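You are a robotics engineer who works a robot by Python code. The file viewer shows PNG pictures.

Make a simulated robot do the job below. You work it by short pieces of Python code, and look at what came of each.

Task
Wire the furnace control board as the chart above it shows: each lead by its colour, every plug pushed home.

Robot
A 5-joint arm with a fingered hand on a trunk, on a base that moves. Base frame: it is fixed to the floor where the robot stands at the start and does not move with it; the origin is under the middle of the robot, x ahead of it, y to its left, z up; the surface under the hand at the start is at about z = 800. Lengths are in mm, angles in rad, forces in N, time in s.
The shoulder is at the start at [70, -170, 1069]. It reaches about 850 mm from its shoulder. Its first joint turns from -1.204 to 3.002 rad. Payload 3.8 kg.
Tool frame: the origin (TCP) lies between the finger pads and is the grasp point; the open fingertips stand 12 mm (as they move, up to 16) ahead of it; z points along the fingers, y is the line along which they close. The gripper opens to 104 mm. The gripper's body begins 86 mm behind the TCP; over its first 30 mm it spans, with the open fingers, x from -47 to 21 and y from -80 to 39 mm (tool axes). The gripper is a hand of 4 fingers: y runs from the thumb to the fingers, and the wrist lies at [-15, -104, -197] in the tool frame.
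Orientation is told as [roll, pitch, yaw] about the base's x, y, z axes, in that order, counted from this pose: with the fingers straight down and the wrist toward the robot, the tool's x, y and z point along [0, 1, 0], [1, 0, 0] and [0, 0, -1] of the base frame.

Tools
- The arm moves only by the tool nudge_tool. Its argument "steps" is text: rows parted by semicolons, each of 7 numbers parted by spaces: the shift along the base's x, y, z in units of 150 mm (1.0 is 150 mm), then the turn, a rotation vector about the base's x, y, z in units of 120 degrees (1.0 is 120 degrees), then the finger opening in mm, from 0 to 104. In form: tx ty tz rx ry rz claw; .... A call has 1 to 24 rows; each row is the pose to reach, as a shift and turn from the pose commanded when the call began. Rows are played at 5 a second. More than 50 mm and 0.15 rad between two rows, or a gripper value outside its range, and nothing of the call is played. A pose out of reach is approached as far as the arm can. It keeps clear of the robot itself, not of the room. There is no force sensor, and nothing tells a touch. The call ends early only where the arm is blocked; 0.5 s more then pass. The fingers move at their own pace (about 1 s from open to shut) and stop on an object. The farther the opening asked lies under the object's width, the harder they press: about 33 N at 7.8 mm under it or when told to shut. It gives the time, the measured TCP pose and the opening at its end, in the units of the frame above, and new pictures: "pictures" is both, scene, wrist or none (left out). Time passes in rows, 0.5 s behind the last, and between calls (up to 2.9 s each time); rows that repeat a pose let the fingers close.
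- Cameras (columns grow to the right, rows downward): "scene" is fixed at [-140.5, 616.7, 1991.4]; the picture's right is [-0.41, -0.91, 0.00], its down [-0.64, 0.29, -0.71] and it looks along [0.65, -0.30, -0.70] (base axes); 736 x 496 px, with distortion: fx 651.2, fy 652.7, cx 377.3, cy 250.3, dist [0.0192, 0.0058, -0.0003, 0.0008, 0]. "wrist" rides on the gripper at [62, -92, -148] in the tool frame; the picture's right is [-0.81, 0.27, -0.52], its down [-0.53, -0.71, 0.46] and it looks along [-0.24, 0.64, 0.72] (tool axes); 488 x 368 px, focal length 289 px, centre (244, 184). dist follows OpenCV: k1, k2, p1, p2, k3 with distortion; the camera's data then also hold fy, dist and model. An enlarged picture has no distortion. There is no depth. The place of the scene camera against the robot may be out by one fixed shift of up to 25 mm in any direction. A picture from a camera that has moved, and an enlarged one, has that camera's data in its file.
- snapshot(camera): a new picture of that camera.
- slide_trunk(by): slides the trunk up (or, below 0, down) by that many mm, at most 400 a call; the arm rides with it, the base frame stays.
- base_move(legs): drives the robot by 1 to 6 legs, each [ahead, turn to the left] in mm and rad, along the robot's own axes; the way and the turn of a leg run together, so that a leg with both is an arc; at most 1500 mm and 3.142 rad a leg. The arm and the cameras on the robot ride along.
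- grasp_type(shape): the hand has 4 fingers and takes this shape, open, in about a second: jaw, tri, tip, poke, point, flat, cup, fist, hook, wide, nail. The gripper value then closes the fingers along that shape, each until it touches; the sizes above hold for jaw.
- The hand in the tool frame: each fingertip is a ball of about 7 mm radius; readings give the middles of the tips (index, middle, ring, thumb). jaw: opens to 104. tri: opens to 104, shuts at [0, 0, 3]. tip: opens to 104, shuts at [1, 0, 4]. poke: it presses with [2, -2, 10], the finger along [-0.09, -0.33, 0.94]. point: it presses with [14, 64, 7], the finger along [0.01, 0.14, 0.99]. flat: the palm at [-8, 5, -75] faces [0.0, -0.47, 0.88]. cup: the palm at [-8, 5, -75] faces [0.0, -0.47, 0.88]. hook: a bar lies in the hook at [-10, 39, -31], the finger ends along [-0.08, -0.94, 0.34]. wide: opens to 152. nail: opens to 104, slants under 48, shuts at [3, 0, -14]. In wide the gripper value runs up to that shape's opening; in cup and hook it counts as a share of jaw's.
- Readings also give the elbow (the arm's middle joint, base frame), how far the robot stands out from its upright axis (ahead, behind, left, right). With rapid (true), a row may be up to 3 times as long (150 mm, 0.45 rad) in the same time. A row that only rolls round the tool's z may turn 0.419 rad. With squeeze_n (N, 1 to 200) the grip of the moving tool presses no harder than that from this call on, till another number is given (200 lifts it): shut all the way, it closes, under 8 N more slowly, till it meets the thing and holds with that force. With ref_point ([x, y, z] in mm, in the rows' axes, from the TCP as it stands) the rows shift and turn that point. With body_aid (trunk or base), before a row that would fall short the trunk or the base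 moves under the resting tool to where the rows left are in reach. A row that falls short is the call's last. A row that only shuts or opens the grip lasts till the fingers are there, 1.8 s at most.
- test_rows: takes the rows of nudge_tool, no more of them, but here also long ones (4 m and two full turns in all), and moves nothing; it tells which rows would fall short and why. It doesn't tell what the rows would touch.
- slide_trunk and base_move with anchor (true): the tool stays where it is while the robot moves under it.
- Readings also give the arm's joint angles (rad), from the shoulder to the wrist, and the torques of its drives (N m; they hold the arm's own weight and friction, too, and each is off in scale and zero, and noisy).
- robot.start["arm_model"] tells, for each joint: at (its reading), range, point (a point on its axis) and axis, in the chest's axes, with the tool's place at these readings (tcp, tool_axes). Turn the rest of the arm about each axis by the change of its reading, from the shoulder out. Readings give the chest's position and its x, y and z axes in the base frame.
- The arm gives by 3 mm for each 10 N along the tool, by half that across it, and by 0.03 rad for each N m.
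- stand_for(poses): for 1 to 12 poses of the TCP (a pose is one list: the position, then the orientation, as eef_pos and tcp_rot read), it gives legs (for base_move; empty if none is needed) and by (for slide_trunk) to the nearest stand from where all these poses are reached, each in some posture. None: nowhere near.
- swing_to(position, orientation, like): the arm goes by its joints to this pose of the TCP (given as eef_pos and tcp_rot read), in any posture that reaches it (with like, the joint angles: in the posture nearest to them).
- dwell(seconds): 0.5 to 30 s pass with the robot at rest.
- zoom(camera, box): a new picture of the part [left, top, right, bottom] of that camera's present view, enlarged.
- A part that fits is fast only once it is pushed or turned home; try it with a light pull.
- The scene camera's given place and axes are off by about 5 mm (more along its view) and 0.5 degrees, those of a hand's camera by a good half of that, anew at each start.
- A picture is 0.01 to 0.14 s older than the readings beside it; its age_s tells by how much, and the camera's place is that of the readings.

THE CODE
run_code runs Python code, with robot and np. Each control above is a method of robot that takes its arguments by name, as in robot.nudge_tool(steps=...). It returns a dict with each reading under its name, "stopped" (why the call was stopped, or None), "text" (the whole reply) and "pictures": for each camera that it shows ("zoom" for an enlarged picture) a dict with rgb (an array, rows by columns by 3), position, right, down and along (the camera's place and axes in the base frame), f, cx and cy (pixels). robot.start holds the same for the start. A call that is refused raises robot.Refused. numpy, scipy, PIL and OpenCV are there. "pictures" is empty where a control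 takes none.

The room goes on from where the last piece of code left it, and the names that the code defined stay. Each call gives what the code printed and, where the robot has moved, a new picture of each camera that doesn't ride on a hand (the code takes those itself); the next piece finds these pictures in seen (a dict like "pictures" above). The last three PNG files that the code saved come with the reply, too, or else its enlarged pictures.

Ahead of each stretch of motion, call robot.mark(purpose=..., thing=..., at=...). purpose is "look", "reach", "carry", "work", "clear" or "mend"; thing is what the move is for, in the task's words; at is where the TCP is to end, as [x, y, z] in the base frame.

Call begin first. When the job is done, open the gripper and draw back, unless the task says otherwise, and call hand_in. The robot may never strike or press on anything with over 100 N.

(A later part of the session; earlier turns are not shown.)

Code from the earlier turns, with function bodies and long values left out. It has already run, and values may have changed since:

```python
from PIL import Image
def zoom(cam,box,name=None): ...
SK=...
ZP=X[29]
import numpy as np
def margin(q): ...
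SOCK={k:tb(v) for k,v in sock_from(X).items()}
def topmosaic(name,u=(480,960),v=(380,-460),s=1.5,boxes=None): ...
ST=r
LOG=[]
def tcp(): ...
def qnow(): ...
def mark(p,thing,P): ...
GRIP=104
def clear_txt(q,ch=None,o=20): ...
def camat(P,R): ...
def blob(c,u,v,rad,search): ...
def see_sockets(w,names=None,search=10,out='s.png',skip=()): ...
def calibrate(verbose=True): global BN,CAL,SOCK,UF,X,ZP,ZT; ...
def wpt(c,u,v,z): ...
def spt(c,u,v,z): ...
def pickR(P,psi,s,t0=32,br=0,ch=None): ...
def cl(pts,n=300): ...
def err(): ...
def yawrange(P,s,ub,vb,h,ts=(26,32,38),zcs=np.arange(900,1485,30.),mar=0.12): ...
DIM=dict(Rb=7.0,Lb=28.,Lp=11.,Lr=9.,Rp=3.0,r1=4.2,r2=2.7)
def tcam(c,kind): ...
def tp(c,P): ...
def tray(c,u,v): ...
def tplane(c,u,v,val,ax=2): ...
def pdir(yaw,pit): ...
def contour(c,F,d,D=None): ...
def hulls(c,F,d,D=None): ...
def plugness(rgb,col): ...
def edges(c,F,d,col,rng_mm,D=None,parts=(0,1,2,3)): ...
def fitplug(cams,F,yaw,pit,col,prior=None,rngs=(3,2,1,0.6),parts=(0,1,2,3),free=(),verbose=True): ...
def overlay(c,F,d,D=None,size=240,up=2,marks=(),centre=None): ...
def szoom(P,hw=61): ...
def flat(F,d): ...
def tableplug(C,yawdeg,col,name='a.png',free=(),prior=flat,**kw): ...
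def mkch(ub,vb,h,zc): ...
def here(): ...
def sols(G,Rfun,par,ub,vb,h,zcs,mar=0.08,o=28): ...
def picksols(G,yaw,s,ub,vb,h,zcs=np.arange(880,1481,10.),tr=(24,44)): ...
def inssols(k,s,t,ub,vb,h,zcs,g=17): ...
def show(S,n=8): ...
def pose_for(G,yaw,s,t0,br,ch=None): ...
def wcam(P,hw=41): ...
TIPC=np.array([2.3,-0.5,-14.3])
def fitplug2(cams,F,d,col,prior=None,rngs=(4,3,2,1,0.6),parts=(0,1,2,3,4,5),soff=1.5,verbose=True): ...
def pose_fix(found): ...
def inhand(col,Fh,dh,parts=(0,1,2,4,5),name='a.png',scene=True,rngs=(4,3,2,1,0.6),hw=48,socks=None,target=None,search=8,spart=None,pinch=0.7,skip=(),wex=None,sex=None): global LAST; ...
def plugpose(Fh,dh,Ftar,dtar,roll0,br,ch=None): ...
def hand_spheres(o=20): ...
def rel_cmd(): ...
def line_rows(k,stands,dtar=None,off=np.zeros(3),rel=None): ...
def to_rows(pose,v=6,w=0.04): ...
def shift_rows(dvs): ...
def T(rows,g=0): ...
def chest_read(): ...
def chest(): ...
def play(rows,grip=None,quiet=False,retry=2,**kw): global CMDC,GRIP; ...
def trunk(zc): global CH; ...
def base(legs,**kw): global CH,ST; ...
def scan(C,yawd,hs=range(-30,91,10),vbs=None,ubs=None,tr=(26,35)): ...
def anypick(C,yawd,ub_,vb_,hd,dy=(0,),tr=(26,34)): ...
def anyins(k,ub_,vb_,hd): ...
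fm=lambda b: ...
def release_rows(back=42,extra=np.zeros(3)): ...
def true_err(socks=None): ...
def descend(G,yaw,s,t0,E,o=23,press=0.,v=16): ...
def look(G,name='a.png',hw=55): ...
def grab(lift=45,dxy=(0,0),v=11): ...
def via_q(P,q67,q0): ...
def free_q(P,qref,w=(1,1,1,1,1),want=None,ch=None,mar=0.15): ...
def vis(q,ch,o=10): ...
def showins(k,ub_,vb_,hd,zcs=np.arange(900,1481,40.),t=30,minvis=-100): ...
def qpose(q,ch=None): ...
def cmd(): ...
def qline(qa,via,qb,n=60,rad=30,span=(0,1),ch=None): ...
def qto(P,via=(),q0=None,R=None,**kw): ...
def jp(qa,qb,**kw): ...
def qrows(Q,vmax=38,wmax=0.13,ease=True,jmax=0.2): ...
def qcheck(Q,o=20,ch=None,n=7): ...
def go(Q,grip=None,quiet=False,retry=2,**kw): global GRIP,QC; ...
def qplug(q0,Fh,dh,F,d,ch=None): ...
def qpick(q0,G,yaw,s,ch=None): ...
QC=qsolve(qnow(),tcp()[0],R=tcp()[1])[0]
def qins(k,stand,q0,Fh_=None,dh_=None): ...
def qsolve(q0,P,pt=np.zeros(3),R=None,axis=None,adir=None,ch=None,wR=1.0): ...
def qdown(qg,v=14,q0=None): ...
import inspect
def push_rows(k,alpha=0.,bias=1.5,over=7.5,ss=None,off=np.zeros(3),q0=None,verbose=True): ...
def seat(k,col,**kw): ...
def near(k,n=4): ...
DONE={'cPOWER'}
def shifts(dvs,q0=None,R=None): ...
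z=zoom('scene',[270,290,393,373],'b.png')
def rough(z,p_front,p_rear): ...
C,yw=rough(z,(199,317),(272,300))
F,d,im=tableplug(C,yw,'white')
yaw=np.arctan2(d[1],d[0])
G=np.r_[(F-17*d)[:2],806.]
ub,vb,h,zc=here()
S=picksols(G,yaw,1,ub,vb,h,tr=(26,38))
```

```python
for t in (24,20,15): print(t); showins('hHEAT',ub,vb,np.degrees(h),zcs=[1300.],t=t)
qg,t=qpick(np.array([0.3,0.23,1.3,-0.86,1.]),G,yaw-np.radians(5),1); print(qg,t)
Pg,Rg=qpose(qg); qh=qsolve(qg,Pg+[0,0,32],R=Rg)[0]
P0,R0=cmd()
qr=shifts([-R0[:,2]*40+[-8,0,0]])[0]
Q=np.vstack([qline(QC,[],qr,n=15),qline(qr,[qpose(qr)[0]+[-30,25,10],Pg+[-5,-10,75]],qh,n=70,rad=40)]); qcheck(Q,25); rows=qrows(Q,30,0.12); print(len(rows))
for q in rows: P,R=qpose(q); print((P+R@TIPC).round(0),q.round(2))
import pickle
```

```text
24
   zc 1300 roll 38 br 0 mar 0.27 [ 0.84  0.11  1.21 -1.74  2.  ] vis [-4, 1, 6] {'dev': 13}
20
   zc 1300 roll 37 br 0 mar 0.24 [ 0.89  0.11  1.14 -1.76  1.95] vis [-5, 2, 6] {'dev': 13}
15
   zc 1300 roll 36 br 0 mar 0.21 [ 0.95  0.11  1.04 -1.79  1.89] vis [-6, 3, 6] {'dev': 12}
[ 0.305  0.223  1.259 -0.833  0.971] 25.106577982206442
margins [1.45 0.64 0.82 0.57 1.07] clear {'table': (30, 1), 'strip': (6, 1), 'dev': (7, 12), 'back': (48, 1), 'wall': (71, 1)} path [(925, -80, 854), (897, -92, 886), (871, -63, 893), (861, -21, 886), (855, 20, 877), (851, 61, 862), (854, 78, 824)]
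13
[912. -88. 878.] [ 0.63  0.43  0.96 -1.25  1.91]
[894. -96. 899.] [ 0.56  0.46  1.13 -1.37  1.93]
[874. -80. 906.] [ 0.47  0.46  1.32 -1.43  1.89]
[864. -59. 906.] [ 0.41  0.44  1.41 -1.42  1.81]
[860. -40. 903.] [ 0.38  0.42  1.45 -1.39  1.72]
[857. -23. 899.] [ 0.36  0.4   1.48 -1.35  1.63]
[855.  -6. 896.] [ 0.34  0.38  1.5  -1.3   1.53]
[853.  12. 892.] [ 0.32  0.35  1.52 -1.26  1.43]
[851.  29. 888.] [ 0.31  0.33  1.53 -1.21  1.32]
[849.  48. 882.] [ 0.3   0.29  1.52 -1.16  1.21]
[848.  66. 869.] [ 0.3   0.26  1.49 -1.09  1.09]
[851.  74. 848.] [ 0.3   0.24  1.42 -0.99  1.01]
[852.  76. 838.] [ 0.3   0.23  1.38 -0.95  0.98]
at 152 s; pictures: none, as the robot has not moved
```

```python
def release(back=40,extra=(-8,0,0),o=24):
    P0,R0=cmd(); qr=shifts([-R0[:,2]*back+np.array(extra,float)])[0]; q1=shifts([[1.5,0,0]])[0]
    return qr
def downrows(qg):
    Pg,Rg=qpose(qg); return [qsolve(qg,Pg+[0,0,dz],R=Rg)[0] for dz in (15,7,2.5)]+[qg]
mark('clear','white plug in CONTROL HEAT',qpose(qr)[0])
ok=go([QC]+qrows(qline(QC,[],qr,n=15),18,0.1,ease=False),24)
if ok:
    qh=qsolve(qg,Pg+[0,0,26],R=Rg)[0]
    Q=qline(QC,[qpose(QC)[0]+[-30,25,10],Pg+[-5,-10,70]],qh,n=70,rad=40)
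    mark('reach','second plug of the white lead',Pg)
    ok=go(qrows(Q,26,0.12,ease=False)+downrows(qg),24)
look(G)
```

```text
t 154.2 tcp [896.6 -91.2 889. ] open 24.2 q [ 0.56  0.46  1.15 -1.39  1.93] meas-cmd [-1.3  1.7  2.1] [ 1. -1.  1.] dq 0.005
t 157.3 tcp [852.8  79.5 795.6] open 24.2 q [ 0.31  0.22  1.26 -0.84  0.97] meas-cmd [-1.4  0.6  3.5] [-0.  1.  1.] dq 0.01
at 157 s; pictures: scene, a.png
```

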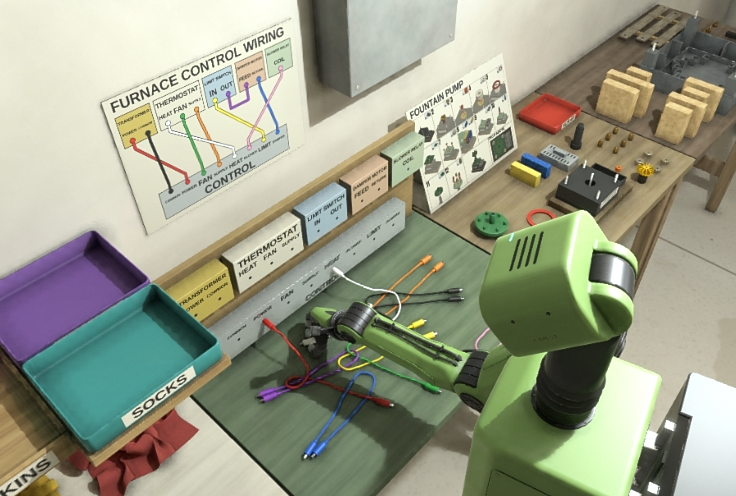

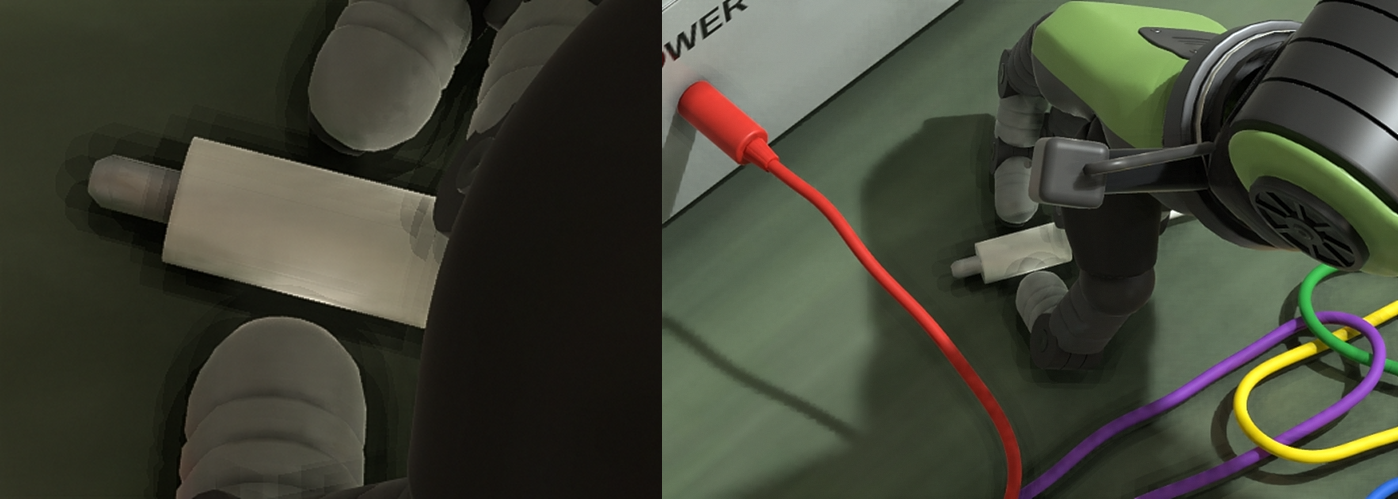

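```python
def nominal(t,side=0.,g=17.):
    t=np.radians(t); s=np.radians(side); dh=np.array([np.cos(t)*np.cos(s),np.sin(s),np.sin(t)*np.cos(s)])
    return np.array([2.6,-2.0,-14.1])+g*dh+np.array([-np.sin(t),0,np.cos(t)])*2.2,dh
print(nominal(27.2,-2.5))
Fh,dh=nominal(20,-2)
qb=qins('hHEAT',22,np.array([0.89,0.11,1.14,-1.76,1.95])); Pb=qpose(qb)[0]; P0=cmd()[0]
Q=qline(QC,[P0+[0,0,100],Pb+[-35,-5,-5]],qb,n=90,rad=50,span=(0.08,0.85)); qcheck(Q,13)
lift=shifts([[0,0,4],[0,0,12]])
rows=qrows(Q[np.argmax([qpose(q)[0][2]>P0[2]+12 for q in Q]):],26,0.11); print(len(rows))
if min(v[0] for k,v in clear_txt(Q,o=13).items() if k!='table')>10:
    mark('carry','second white plug to THERMOSTAT HEAT',Pb)
    ok=go([QC]*3,0,squeeze_n=5)
    ok=ok and go(lift+rows,0,squeeze_n=10)
    Fh1,dh1=inhand('white',Fh,dh,socks=['hHEAT','hFAN','hSUPPLY','tCOMMON'],target='hHEAT')
```

```text
(array([16.7  , -2.742, -4.38 ]), array([ 0.889, -0.044,  0.457]))
margins [1.45 0.51 1.   0.1  1.02] clear {'table': (-1, 0), 'strip': (40, 3), 'dev': (32, 1), 'back': (74, 1), 'wall': (72, 12)} path [(854, 78, 792), (854, 78, 831), (854, 81, 874), (856, 95, 914), (858, 116, 951), (865, 139, 986), (897, 152, 1003)]
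14
t 159.2 tcp [852.7  79.4 795.8] open 6.8 q [ 0.31  0.22  1.26 -0.84  0.97] meas-cmd [-1.6  0.5  3.7] [-0.  1.  1.] dq 0.01
t 163.6 tcp [ 896.9  152.9 1004.9] open 4.6 q [ 0.84  0.12  1.24 -1.84  1.97] meas-cmd [-0.7  0.4  1. ] [0. 5. 2.] dq 0.007
hHEAT off mm [ 1.1  -1.38] size mm [0.9 6.7] dist 173
hFAN off mm [ 0.82 -0.71] size mm [0.9 6.7] dist 176
hSUPPLY off mm [ 0.75 -0.33] size mm [0.8 7.3] dist 179
pose fix [0.38 1.4  1.13] [-0.3 -0.3  0.8] rms 0.63 ['hHEAT', 'hFAN', 'hSUPPLY']
F [ 911.61  149.35 1015.85] yaw,pitch [4.5 4.7] scene off [0.02 0.49] sd [0.05 0.04 0.32] [0.1 0.5] n [53, 33] rms 0.96
in hand [17.08 -2.39 -5.45] t 18.5 side -8.2 grip at -16.0 axis-tips [-0.8  2.1  3.2]
pin tip - socket [-14.19   2.87   1.87]  front face - socket [-22.74   2.2    1.17]
at 166 s; pictures: scene, s.png, a.png
```

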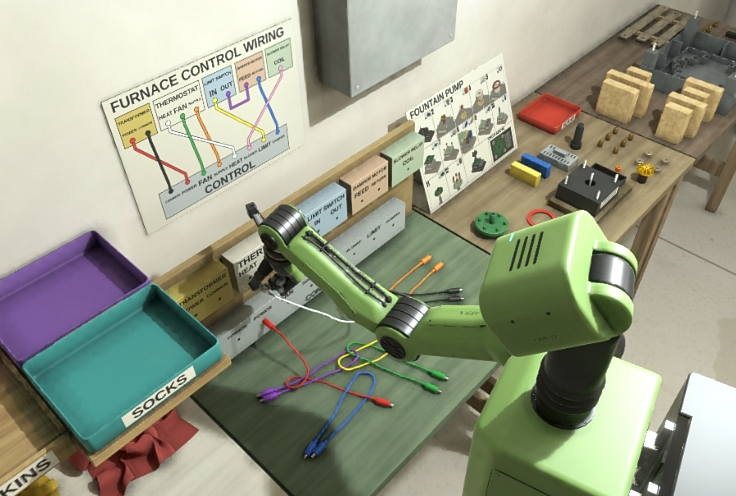

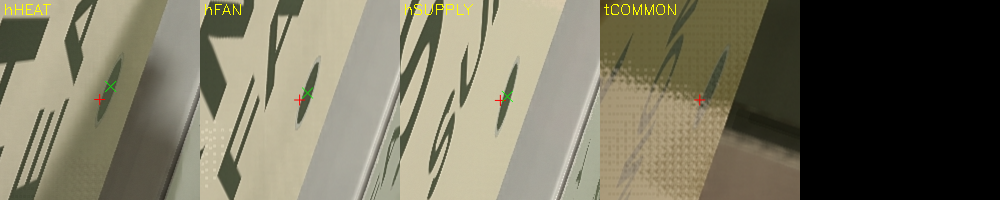

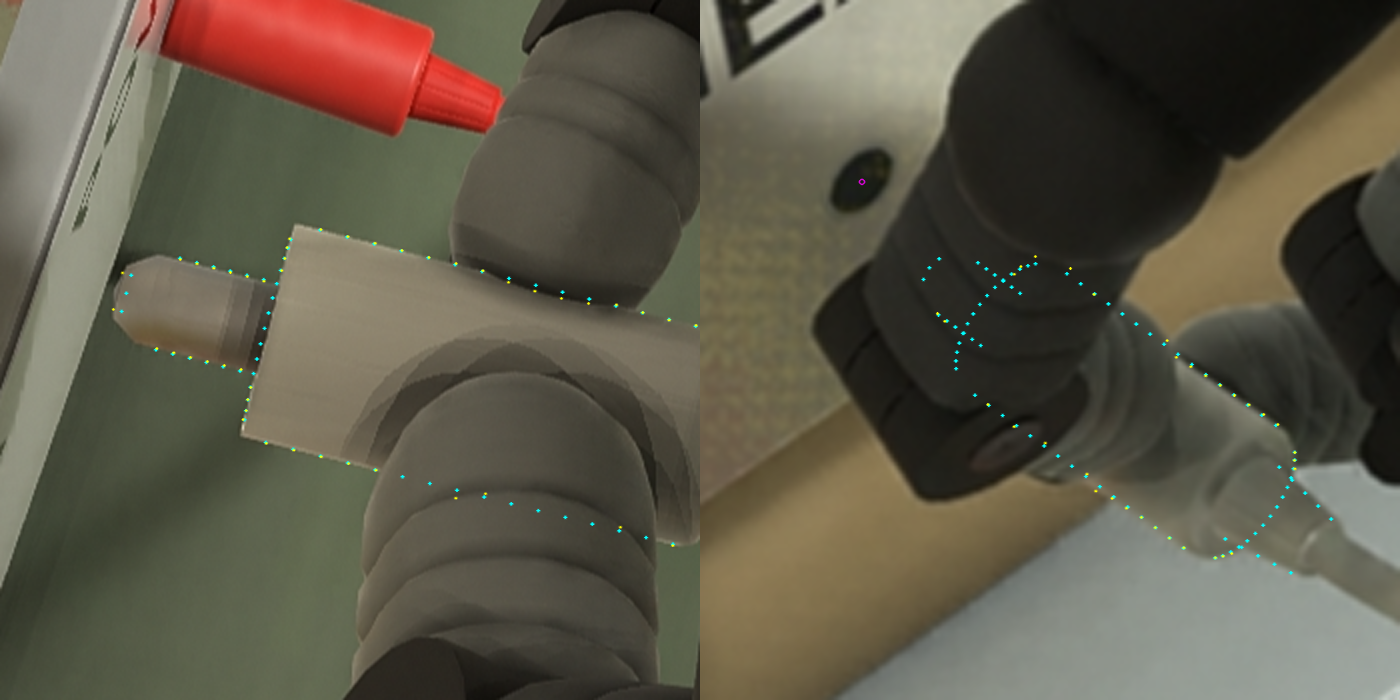

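```python
def ins_q(k,s,REL,dt,q,bias=0.,off=np.zeros(3)):
    R=qpose(q)[1]; up=-R[:,2]-(-R[:,2]@BN)*BN; up/=np.linalg.norm(up)
    w=np.clip((6.5-s)/4,0,1); lat=dt-(dt@BN)*BN
    return qplug(q,REL[0],REL[1],SOCK[k]-BN*s-lat*DIM['Lp']*(1-w)+w*(lat*17+bias*up)+off,dt)
def start_rows(k,alpha=0.,off=np.zeros(3),ss=None):
    global REL,DT
    REL=rel_cmd(); DT=BN+alpha*(LAST['d']-BN); DT/=np.linalg.norm(DT); q=QC; s0=(SOCK[k]-LAST['F'])@BN; rows=[]
    for s in ss or [x for x in (30,22,17,13.5,11) if x<s0-2]+[9,7,5.3]:
        q=ins_q(k,s,REL,DT,q,0.,off); rows.append(q)
    if np.abs(rows[0]-QC).max()>0.06: rows=[(QC+rows[0])/2]+rows
    print('at flush',clear_txt(ins_q(k,0,REL,DT,q),o=13),'margin',margin(np.array(rows)).min().round(2)); return rows
def home_rows(k,bias=1.,over=7.,off=np.zeros(3)):
    q=QC; rows=[QC]
    for s in (4,2,0,-2.5,-5,-over): q=ins_q(k,s,REL,DT,q,bias,off); rows.append(q)
    return rows
rows=start_rows('hHEAT',0.2,off=np.array([0,0.3,0]))
mark('work','push white plug home in THERMOSTAT HEAT',qpose(rows[-1])[0]+BN*5)
ok=go(rows,0,squeeze_n=14); print(ST['joint torques'])
look(SOCK['hHEAT']-BN*8,hw=45)
```

```text
at flush {'strip': (79, 2), 'dev': (8, 1), 'back': (50, 1), 'wall': (38, 12)} margin 0.14
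t 168.1 tcp [ 912.   151.  1006.6] open 4.2 q [ 0.95  0.12  1.04 -1.82  2.02] meas-cmd [-2.5 -0.5  2.9] [-3.  3. -1.] dq 0.007
[17.61, 3.03, -1.23, 5.85, -0.11, 0.88, 0.09]
at 168 s; pictures: scene, a.png
```

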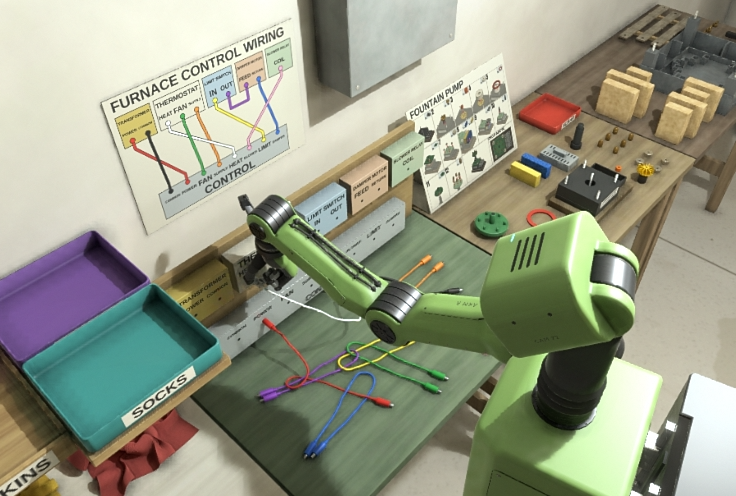

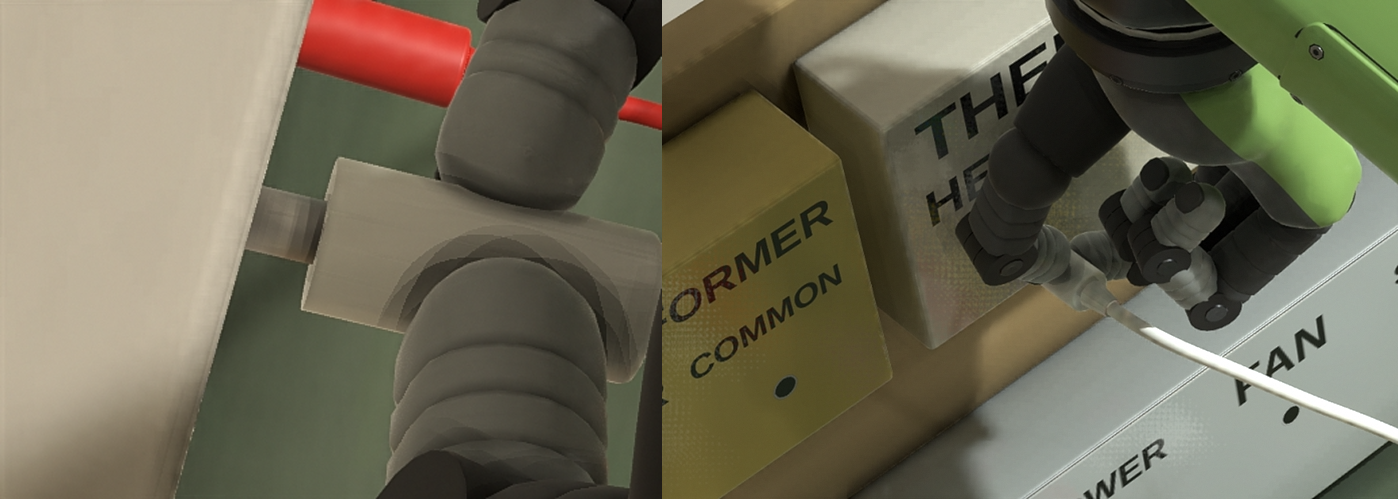

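```python
keep=dict(LAST)
Fh2,dh2=inhand('white',Fh1,dh1,parts=(0,1,2),target='hHEAT',rngs=(2,1.5,1,0.6))
print([ (l['clock'],l['joint torques'][5]) for l in LOG[-8:]])
```

```text
F [ 927.94  145.69 1017.1 ] yaw,pitch [1.7 2. ] scene off [-0.9   1.39] sd [0.07 0.07 0.44] [0.2 0.6] n [39, 31] rms 0.96
in hand [18.47 -4.03 -5.96] t 18.1 side -9.4 grip at -16.8 axis-tips [-0.9  0.2  2.9]
pin tip - socket [ 2.19 -1.21  2.72]  front face - socket [-6.4  -1.46  2.42]
[(148.4, 1.81), (150.2, 3.11), (151.6, -0.66), (154.2, 0.19), (157.3, 0.57), (159.2, 0.67), (163.6, 0.17), (168.1, 0.88)]
at 168 s; pictures: a.png
```

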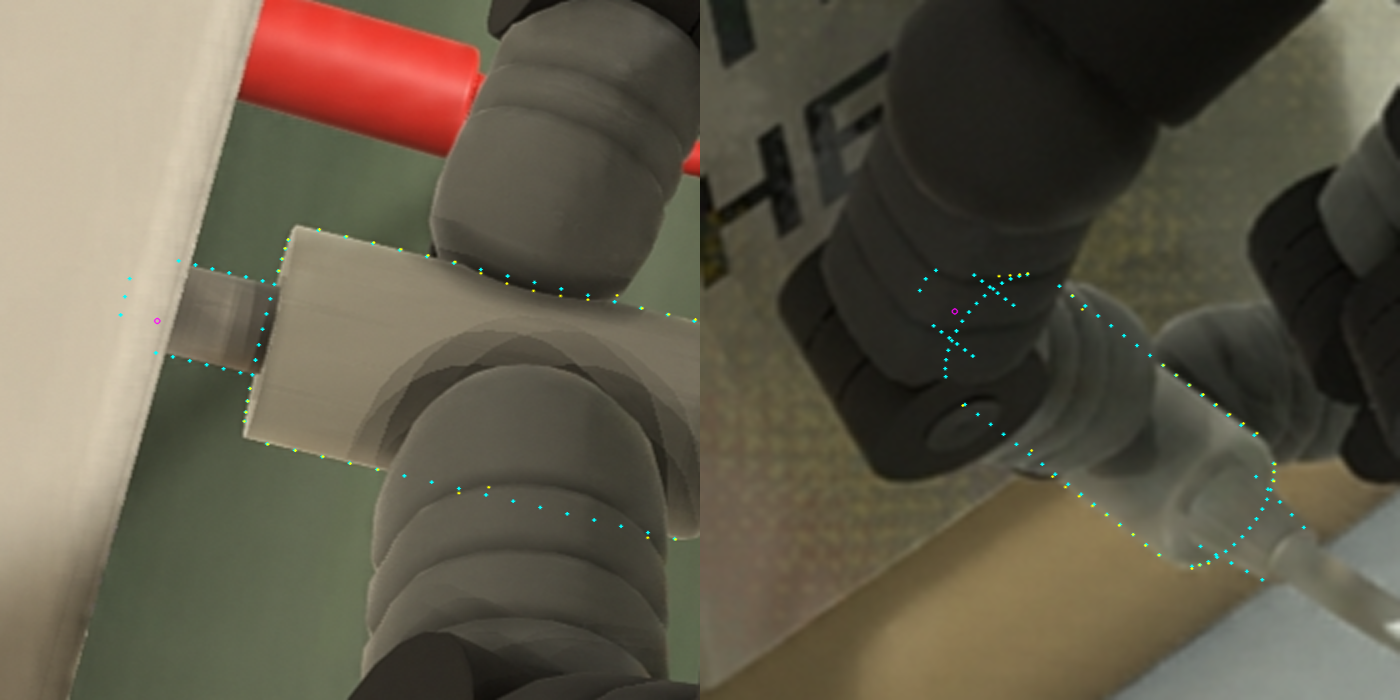

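```python
rows=home_rows('hHEAT',bias=0.8,over=6.5)
ok=go(rows,0,squeeze_n=33); print(ST['joint torques'],ST['fingertips'])
look(SOCK['hHEAT']-BN*8,hw=45)
```

```text
t 169.8 tcp [ 921.4  150.7 1007.7] open 2.9 q [ 0.99  0.12  0.97 -1.78  2.02] meas-cmd [-4.9 -0.4  3. ] [-3.  0. -0.] dq 0.013
[19.52, 4.08, -1.9, 5.94, -0.21, 2.29, 0.32] [[2.8, 9.2, -12.4], [-8.6, -1.9, -57.7], [-25.0, -5.0, -66.7], [2.0, -12.1, -16.1]]
at 170 s; pictures: scene, a.png
```

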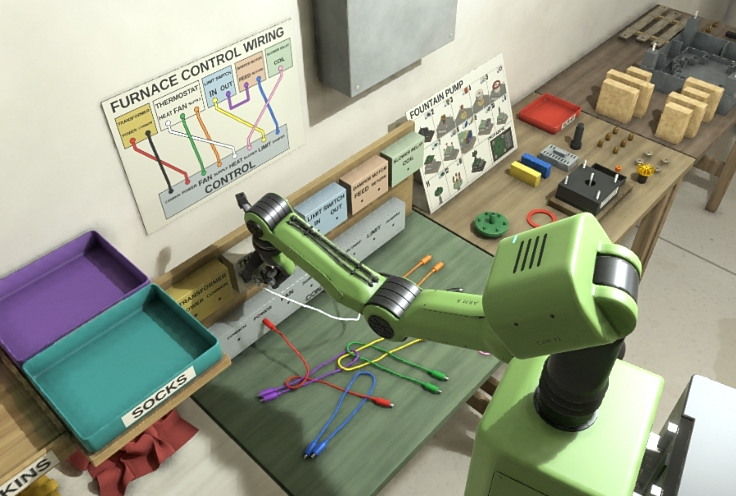

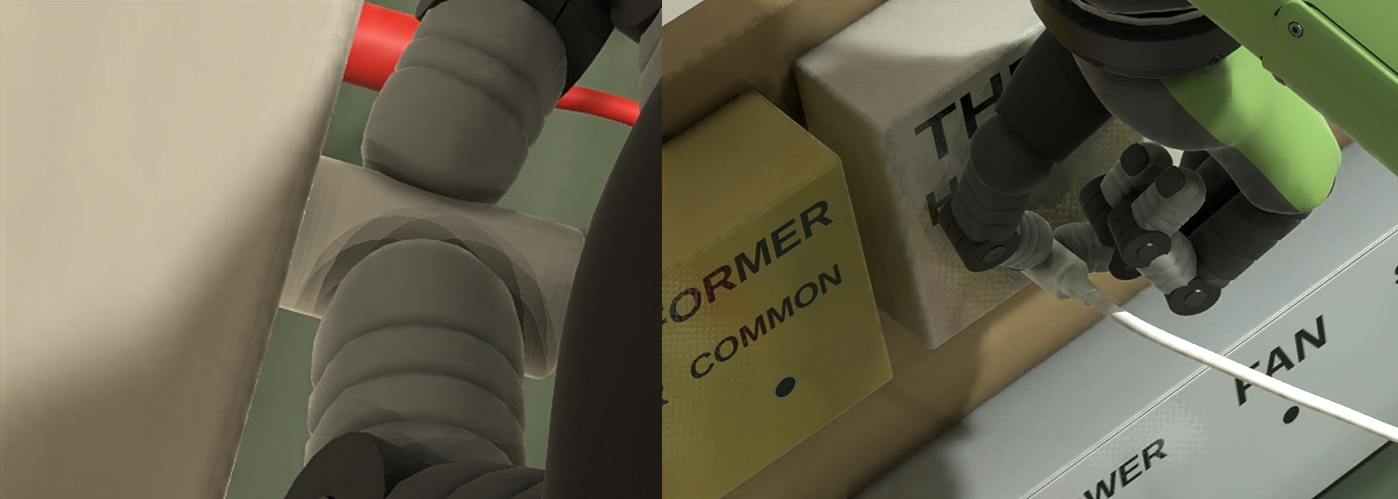

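```python
def rearfit(k,col,name='a.png'):
    """depth of a seated plug from the scene camera alone: plug on the socket's axis"""
    cs=szoom(SOCK[k]-BN*14); best=None
    F,d,D=fitplug([cs],SOCK[k]-BN*1.,np.arctan2(BN[1],BN[0]),0,col,lambda F,d:np.r_[((F-SOCK[k])-((F-SOCK[k])@BN)*BN)/0.3,(d-BN)/0.02],rngs=(3,2,1,0.7),parts=(0,2,3),verbose=False)
    print(k,'front face - socket',(F-SOCK[k]).round(2),'n',len(cs['e'])); im=overlay(cs,F,d,None,175,3,centre=F-14*d)
    if name: Image.fromarray(im).save(name)
    return (F-SOCK[k])@BN,im
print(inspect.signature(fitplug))
g1,i1=rearfit('hHEAT','white'); g0,i0=rearfit('cHEAT','white'); g2,i2=rearfit('cPOWER','red')
Image.fromarray(np.hstack([i1,i0,i2])).save('a.png')
```

```text
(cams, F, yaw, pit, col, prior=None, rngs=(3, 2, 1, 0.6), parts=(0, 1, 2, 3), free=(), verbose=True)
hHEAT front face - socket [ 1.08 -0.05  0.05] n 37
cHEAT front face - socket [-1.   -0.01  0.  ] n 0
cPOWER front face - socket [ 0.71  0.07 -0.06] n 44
at 170 s; pictures: a.png
```

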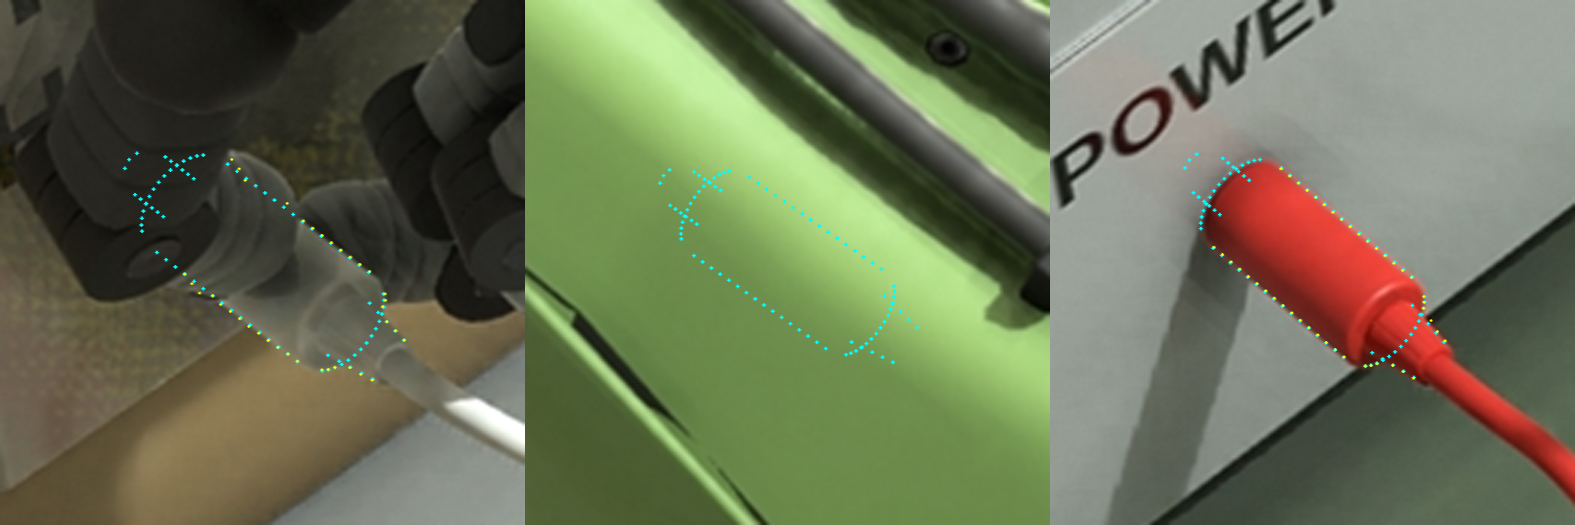

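```python
def pull(k,col,tot=10.):
    rows=shifts([-BN*x+[0,0,-0.5*x/tot] for x in (3,5.5,7.5,tot)])
    mark('work',f'light pull on the {col} plug',qpose(rows[-1])[0])
    ok=go(rows,0,squeeze_n=9); print('wrist torque',ST['joint torques'][5]); return rearfit(k,col)[0]
def letgo(col,back=40,extra=(-8,0,0)):
    qr=release(back,extra); mark('clear',f'{col} plug',qpose(qr)[0]); print(clear_txt(qr,o=24))
    return go([QC]+qrows(qline(QC,[],qr,n=15),18,0.1,ease=False),24)
g=pull('hHEAT','white')
if g>-0.5:
    DONE.add('hHEAT'); letgo('white',45,(-20,0,0))
    topmosaic('top.png')
```

```text
t 171.1 tcp [ 916.8  151.2 1006.1] open 3.9 q [ 0.96  0.12  1.03 -1.81  2.02] meas-cmd [0.5 0.2 1.9] [-0. -1.  2.] dq 0.006
wrist torque -0.79
hHEAT front face - socket [1.07 0.05 0.01] n 36
{'dev': (46, 1), 'wall': (76, 12)}
!! out of reach, approached as far as the arm can: row 5 (row 5: joint 4 at its end (1 is at the shoulder); short by 5.0 mm and 0.0 rad)
at 174 s; pictures: scene, a.png, top.png
```

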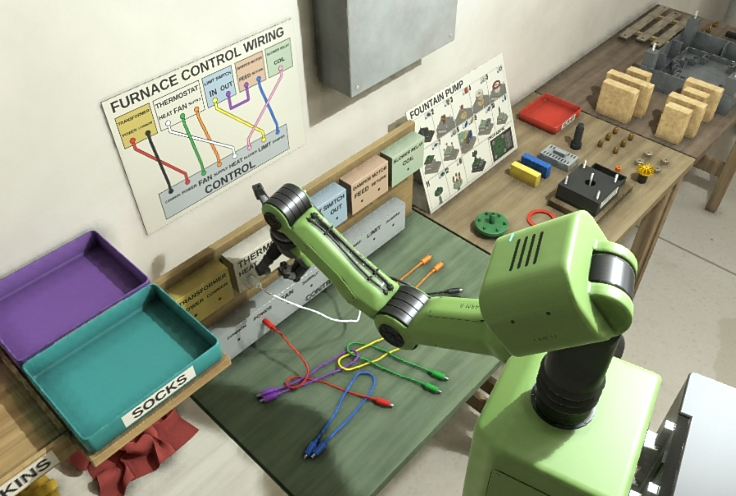

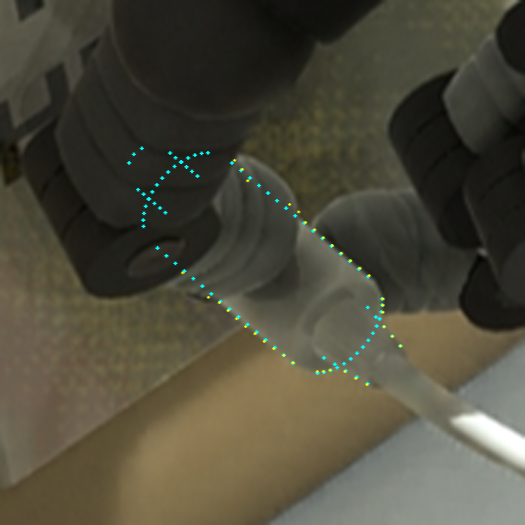

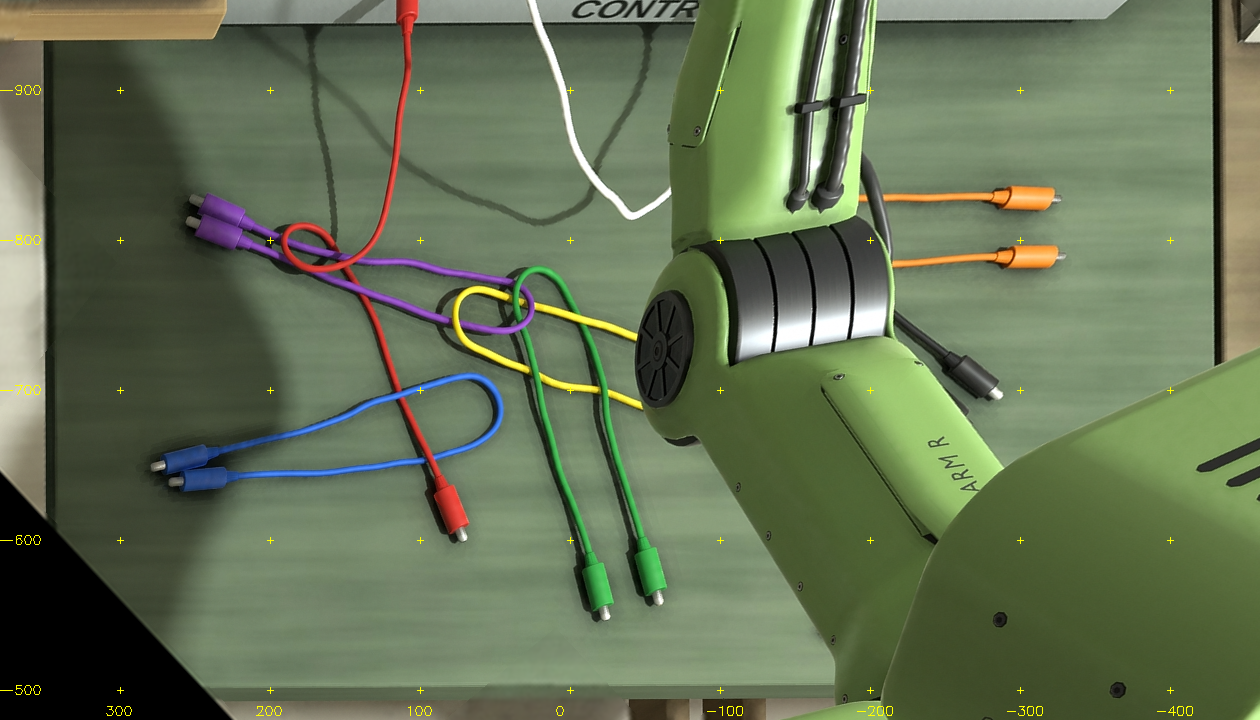

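```python
print(QC,qnow(),cmd()[0],tcp()[0],GRIP)
PL=dict(R1=((618,75),195),G1=((579,-53),190),G2=((570,-17),195),Y1=((700,-125),-110),Y2=((660,-110),-112),K1=((708,-268),-130),K2=((689,-249),-132),O1=((828,-305),-91),O2=((788,-305),-91),P1=((583,-376),-87),P2=((545,-378),-87),U1=((825,232),68),U2=((808,235),68),B1=((653,258),100),B2=((640,246),95))
import time
def fullscan(C,yawd,s=1,tr=(26,36),ubs=(190,),vbs=range(-700,501,50),hs=range(-60,121,10),zcs=np.arange(880,1481,40.)):
    G=np.r_[C[:2],806.]; res=[]
    for ub_ in ubs:
        for vb_ in vbs:
            for hd in hs:
                S=picksols(G,np.radians(yawd),s,ub_,vb_,np.radians(hd),zcs,tr)
                for br in (0,1):
                    b=S[S[:,2]==br] if len(S) else S
                    if len(b): res.append(np.r_[ub_,vb_,hd,b[b[:,3].argmax()]])
    return np.array(res).reshape(-1,12)
def pmap(res,vbs=range(-700,501,50)):
    for hd in sorted(set(res[:,2])):
        r=res[res[:,2]==hd]
        print(f'  h{hd:4.0f}:',' '.join(f"{a[1]:.0f}{'ab'[int(a[5])]}{int(a[6]*10)}" for a in r))
t0=time.time()
for k in ('Y2','K2','P1','O2'):
    r=fullscan(*PL[k],tr=(14,38)); print(k,len(r),round(time.time()-t0)); pmap(r)
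```

```text
[ 0.882  0.152  1.315 -2.025  2.003] [ 0.892  0.15   1.29  -2.011  2.002] [ 881.885  126.43  1038.979] [ 884.359  129.227 1037.2  ] 24.0
Y2 7 2
  h  60: -300b1
  h  70: -400b1
  h  80: -450b2
  h  90: -550b3 -500b1
  h 100: -600b2
  h 110: -600b1
K2 13 3
  h  50: -350b2
  h  60: -450b2 -400b1
  h  70: -550b3 -500b3
  h  80: -650b2 -600b3 -550b2
  h  90: -700b3 -650b3 -600b1
  h 100: -700b2 -650b1
P1 12 4
  h  20: -250a1 -200a1 -150a1 -100a1 -50a1 0a0
  h  30: -450a1 -350a2 -300a1 -250a1 -200a1 -150a2
O2 0 6
at 174 s; pictures: none, as the robot has not moved
```

```python
z1=zoom('scene',[320,325,412,387]); z2=zoom('scene',[250,355,342,417])
Image.fromarray(np.hstack([z1['rgb'],z2['rgb']])).save('a.png')
z3=zoom('scene',[240,270,480,432],'b.png')
```

```text
at 174 s; pictures: a.png, b.png
```

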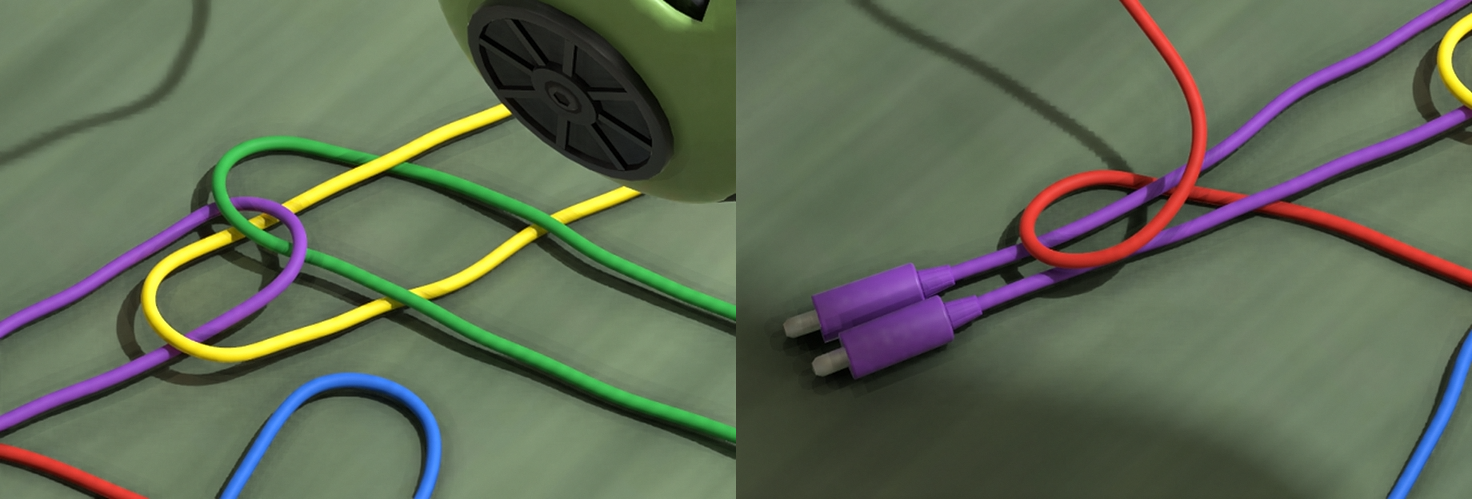

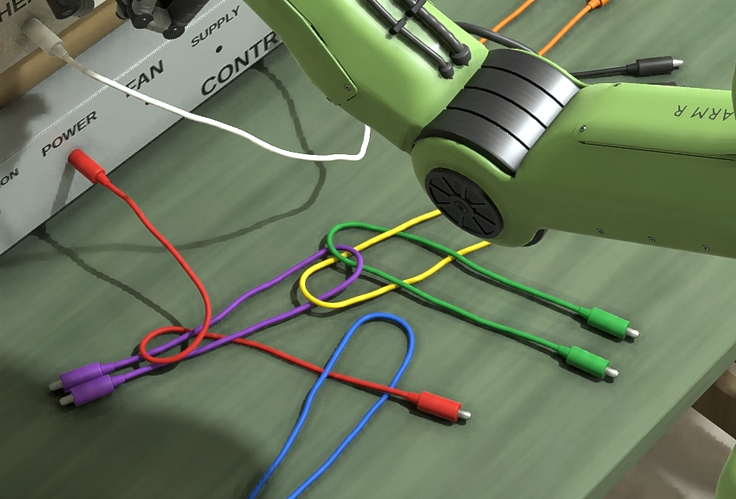

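```python
ub,vb,h,zc=here()
def instab(k,ub_,vb_,hs,zcs=(1250.,1350.,1450.),t=29):
    out=[]
    for hd in hs:
        S=inssols(k,1,t,ub_,vb_,np.radians(hd),np.array(zcs)); S=S[S[:,2]==0] if len(S) else S
        if len(S):
            a=S[S[:,3].argmax()]; out.append(f'h{hd}: r{a[1]:.0f} z{a[0]:.0f} m{a[3]:.2f} v{vis(a[4:],mkch(ub_,vb_,np.radians(hd),a[0]))[2]}')
    print(f'{k:8s}',' | '.join(out))
for vb_ in (197,330,30,-100):
    print('vb',vb_)
    for k in SK:
        if k not in DONE: instab(k,183,vb_,(-10,0,14,28,42,56))
```

```text
vb 197
tPOWER   h14: r52 z1450 m0.31 v6 | h28: r44 z1450 m0.54 v6
tCOMMON  h0: r54 z1350 m0.15 v7 | h14: r47 z1450 m0.38 v6 | h28: r38 z1450 m0.61 v6 | h42: r26 z1450 m0.50 v4
hFAN     h-10: r48 z1350 m0.18 v7 | h0: r44 z1350 m0.33 v7 | h14: r36 z1450 m0.56 v6 | h28: r25 z1450 m0.61 v5 | h42: r11 z1450 m0.49 v-14 | h56: r-7 z1450 m0.38 v-29
hSUPPLY  h-10: r44 z1350 m0.24 v7 | h0: r39 z1350 m0.42 v6 | h14: r31 z1450 m0.61 v6 | h28: r20 z1450 m0.62 v4 | h42: r5 z1450 m0.52 v-20 | h56: r-13 z1450 m0.42 v-27
IN       h-10: r39 z1250 m0.34 v7 | h0: r33 z1350 m0.53 v6 | h14: r25 z1450 m0.57 v5 | h28: r12 z1450 m0.69 v-3 | h42: r-3 z1450 m0.61 v-23 | h56: r-21 z1450 m0.45 v-18
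OUT      h-10: r35 z1250 m0.35 v7 | h0: r29 z1350 m0.50 v6 | h14: r17 z1350 m0.54 v5 | h28: r8 z1450 m0.69 v-10 | h42: r-8 z1450 m0.67 v-25 | h56: r-25 z1450 m0.45 v-13
FEED     h0: r24 z1250 m0.52 v6 | h14: r11 z1350 m0.67 v5 | h28: r-5 z1350 m0.62 v-30 | h42: r-26 z1350 m0.56 v-17 | h56: r-46 z1350 m0.43 v-25
RETURN   h0: r21 z1250 m0.30 v6 | h14: r6 z1250 m0.55 v-5 | h28: r-9 z1350 m0.71 v-32 | h42: r-29 z1350 m0.65 v-15 | h56: r-46 z1350 m0.40 v-24
COIL     h14: r3 z1250 m0.33 v-5 | h28: r-21 z1250 m0.61 v-34 | h42: r-47 z1250 m0.54 v-21 | h56: r-60 z1250 m0.19 v-23
cCOMMON  h0: r52 z1250 m0.18 v7 | h14: r46 z1250 m0.41 v6 | h28: r37 z1350 m0.55 v5 | h42: r26 z1350 m0.59 v-5 | h56: r11 z1350 m0.45 v-24
cFAN     h0: r42 z1250 m0.37 v6 | h14: r33 z1250 m0.56 v6 | h28: r24 z1350 m0.64 v5 | h42: r11 z1350 m0.65 v-26 | h56: r-5 z1350 m0.46 v-28
cSUPPLY  h0: r36 z1250 m0.45 v6 | h14: r27 z1250 m0.59 v5 | h28: r18 z1350 m0.61 v-4 | h42: r5 z1350 m0.66 v-32 | h56: r-11 z1350 m0.44 v-25
cBLOWER  h0: r27 z1250 m0.22 v6 | h14: r15 z1250 m0.60 v0 | h28: r1 z1250 m0.69 v-36 | h42: r-17 z1250 m0.63 v-24 | h56: r-35 z1250 m0.42 v-19
cLIMIT   h14: r11 z1250 m0.42 v-6 | h28: r-4 z1250 m0.61 v-39 | h42: r-21 z1250 m0.63 v-22 | h56: r-37 z1250 m0.42 v-17
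cDAMPER  h28: r-6 z1250 m0.34 v-41 | h42: r-21 z1250 m0.33 v-25
vb 330
tPOWER   h-10: r52 z1350 m0.09 v6 | h0: r49 z1350 m0.25 v6 | h14: r41 z1450 m0.48 v5 | h42: r111 z1250 m0.67 v7
tCOMMON  h-10: r48 z1350 m0.17 v6 | h0: r44 z1350 m0.32 v6 | h14: r36 z1450 m0.57 v5 | h28: r25 z1450 m0.60 v4
hFAN     h-10: r39 z1250 m0.34 v6 | h0: r34 z1350 m0.53 v6 | h14: r25 z1450 m0.58 v5 | h28: r13 z1450 m0.68 v-11 | h42: r-3 z1450 m0.60 v-26 | h56: r-20 z1450 m0.45 v-9
hSUPPLY  h-10: r35 z1250 m0.37 v6 | h0: r29 z1350 m0.51 v6 | h14: r18 z1350 m0.53 v3 | h28: r8 z1450 m0.70 v-17 | h42: r-7 z1450 m0.67 v-26 | h56: r-24 z1450 m0.45 v-10
IN       h0: r24 z1250 m0.50 v5 | h14: r12 z1350 m0.65 v-5 | h28: r-5 z1350 m0.61 v-23 | h42: r-12 z1450 m0.57 v-26 | h56: r-46 z1350 m0.44 v-26
OUT      h0: r21 z1250 m0.34 v5 | h14: r8 z1350 m0.56 v-10 | h28: r-9 z1350 m0.73 v-26 | h42: r-29 z1350 m0.65 v-9 | h56: r-47 z1350 m0.40 v-27
FEED     h14: r2 z1250 m0.50 v-18 | h28: r-21 z1250 m0.72 v-25 | h42: r-49 z1250 m0.60 v-28 | h56: r-64 z1250 m0.34 v-13
RETURN   h28: r-21 z1250 m0.48 v-28 | h42: r-46 z1250 m0.41 v-23
COIL     
cCOMMON  h0: r43 z1250 m0.36 v6 | h14: r34 z1250 m0.56 v5 | h28: r25 z1350 m0.64 v-6 | h42: r12 z1350 m0.63 v-25 | h56: r-4 z1350 m0.47 v-23
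cFAN     h0: r32 z1250 m0.40 v5 | h14: r21 z1250 m0.64 v-2 | h28: r8 z1250 m0.56 v-29 | h42: r0 z1350 m0.62 v-29 | h56: r-15 z1350 m0.46 v-13
cSUPPLY  h0: r27 z1250 m0.24 v5 | h14: r16 z1250 m0.62 v-11 | h28: r1 z1250 m0.67 v-29 | h42: r-16 z1250 m0.60 v-16 | h56: r-35 z1250 m0.43 v-25
cBLOWER  h28: r-6 z1250 m0.40 v-30 | h42: r-22 z1250 m0.39 v-16 | h56: r-34 z1250 m0.13 v-17
cLIMIT   
cDAMPER  
vb 30
tPOWER   h14: r63 z1250 m0.09 v7 | h28: r58 z1350 m0.34 v7 | h42: r48 z1350 m0.46 v6 | h56: r37 z1450 m0.36 v5
tCOMMON  h14: r60 z1350 m0.17 v7 | h28: r53 z1350 m0.40 v7 | h42: r43 z1450 m0.49 v6 | h56: r30 z1450 m0.41 v5
hFAN     h0: r56 z1350 m0.11 v7 | h14: r50 z1450 m0.34 v7 | h28: r41 z1450 m0.57 v6 | h42: r29 z1450 m0.53 v5 | h56: r13 z1450 m0.39 v-10
hSUPPLY  h0: r52 z1350 m0.18 v7 | h14: r45 z1450 m0.43 v7 | h28: r36 z1450 m0.63 v6 | h42: r23 z1450 m0.49 v5 | h56: r6 z1450 m0.37 v-19
IN       h-10: r50 z1350 m0.13 v7 | h0: r46 z1350 m0.29 v7 | h14: r39 z1450 m0.52 v7 | h28: r28 z1450 m0.61 v6 | h42: r14 z1450 m0.48 v1 | h56: r-3 z1450 m0.36 v-22
OUT      h-10: r46 z1350 m0.21 v7 | h0: r42 z1350 m0.36 v7 | h14: r34 z1450 m0.61 v6 | h28: r22 z1450 m0.61 v6 | h42: r8 z1450 m0.50 v-9 | h56: r-10 z1450 m0.40 v-27
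FEED     h-10: r40 z1250 m0.31 v7 | h0: r35 z1350 m0.48 v7 | h14: r27 z1450 m0.58 v6 | h28: r15 z1450 m0.66 v5 | h42: r-0 z1450 m0.57 v-24 | h56: r-18 z1450 m0.48 v-28
RETURN   h-10: r37 z1250 m0.38 v7 | h0: r31 z1350 m0.53 v7 | h14: r22 z1450 m0.53 v6 | h28: r10 z1450 m0.72 v5 | h42: r-5 z1450 m0.66 v-31 | h56: r-23 z1450 m0.45 v-25
COIL     h14: r11 z1350 m0.67 v5 | h28: r-5 z1350 m0.62 v-27 | h42: r-25 z1350 m0.55 v-28 | h56: r-46 z1350 m0.44 v-19
cCOMMON  h14: r58 z1250 m0.18 v7 | h28: r51 z1250 m0.43 v7 | h42: r41 z1250 m0.51 v6 | h56: r30 z1350 m0.40 v4
cFAN     h0: r54 z1250 m0.15 v7 | h14: r48 z1250 m0.37 v7 | h28: r39 z1350 m0.52 v6 | h42: r28 z1350 m0.58 v5 | h56: r13 z1350 m0.44 v-23
cSUPPLY  h0: r49 z1250 m0.25 v7 | h14: r41 z1250 m0.47 v7 | h28: r33 z1350 m0.59 v6 | h42: r21 z1350 m0.62 v3 | h56: r104 z1250 m0.62 v7
cBLOWER  h0: r38 z1250 m0.44 v7 | h14: r29 z1250 m0.58 v6 | h28: r20 z1350 m0.61 v5 | h42: r7 z1350 m0.65 v-23 | h56: r-9 z1350 m0.44 v-34
cLIMIT   h0: r33 z1250 m0.40 v7 | h14: r22 z1250 m0.63 v6 | h28: r9 z1250 m0.54 v-11 | h42: r1 z1350 m0.62 v-33 | h56: r-14 z1350 m0.44 v-33
cDAMPER  h0: r28 z1250 m0.26 v6 | h14: r17 z1250 m0.63 v5 | h28: r3 z1250 m0.65 v-24 | h42: r-15 z1250 m0.59 v-36 | h56: r-34 z1250 m0.45 v-12
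vb -100
tPOWER   h42: r60 z1250 m0.29 v7 | h56: r50 z1250 m0.35 v6
tCOMMON  h28: r63 z1250 m0.24 v7 | h42: r55 z1250 m0.41 v7 | h56: r43 z1350 m0.36 v6
hFAN     h14: r60 z1350 m0.17 v7 | h28: r52 z1350 m0.41 v7 | h42: r43 z1450 m0.49 v6 | h56: r29 z1450 m0.41 v5
hSUPPLY  h14: r56 z1350 m0.24 v7 | h28: r48 z1450 m0.47 v7 | h42: r37 z1450 m0.53 v6 | h56: r22 z1450 m0.44 v5
IN       h0: r56 z1350 m0.12 v7 | h14: r49 z1450 m0.35 v7 | h28: r41 z1450 m0.58 v7 | h42: r28 z1450 m0.53 v6 | h56: r12 z1450 m0.39 v-2
OUT      h0: r52 z1350 m0.20 v7 | h14: r44 z1350 m0.42 v7 | h28: r35 z1450 m0.63 v7 | h42: r22 z1450 m0.50 v5 | h56: r5 z1450 m0.36 v-16
FEED     h-10: r49 z1350 m0.14 v7 | h0: r46 z1350 m0.31 v7 | h14: r38 z1450 m0.54 v7 | h28: r27 z1450 m0.61 v6 | h42: r13 z1450 m0.49 v5 | h56: r-5 z1450 m0.38 v-30
RETURN   h-10: r45 z1350 m0.22 v7 | h0: r41 z1350 m0.38 v7 | h14: r33 z1450 m0.60 v7 | h28: r22 z1450 m0.62 v6 | h42: r7 z1450 m0.52 v-1 | h56: r-11 z1450 m0.41 v-29
COIL     h28: r12 z1450 m0.70 v5 | h42: r-3 z1450 m0.61 v-23 | h56: r-21 z1450 m0.48 v-34
cCOMMON  h42: r54 z1250 m0.32 v7 | h56: r41 z1250 m0.36 v6
cFAN     h14: r57 z1250 m0.22 v7 | h28: r50 z1250 m0.44 v7 | h42: r39 z1250 m0.50 v6 | h56: r28 z1350 m0.40 v5
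cSUPPLY  h14: r52 z1250 m0.30 v7 | h28: r44 z1250 m0.54 v7 | h42: r34 z1350 m0.55 v6 | h56: r20 z1350 m0.43 v0
cBLOWER  h0: r48 z1250 m0.26 v7 | h14: r40 z1250 m0.50 v7 | h28: r32 z1350 m0.60 v6 | h42: r19 z1350 m0.62 v5 | h56: r105 z1250 m0.54 v7
cLIMIT   h0: r43 z1250 m0.37 v7 | h14: r34 z1250 m0.57 v7 | h28: r25 z1350 m0.62 v6 | h42: r12 z1350 m0.63 v-1 | h56: r-4 z1350 m0.47 v-39
cDAMPER  h0: r37 z1250 m0.44 v7 | h14: r27 z1250 m0.59 v6 | h28: r19 z1350 m0.60 v6 | h42: r6 z1350 m0.67 v-14 | h56: r-10 z1350 m0.46 v-32
at 174 s; pictures: none, as the robot has not moved
```

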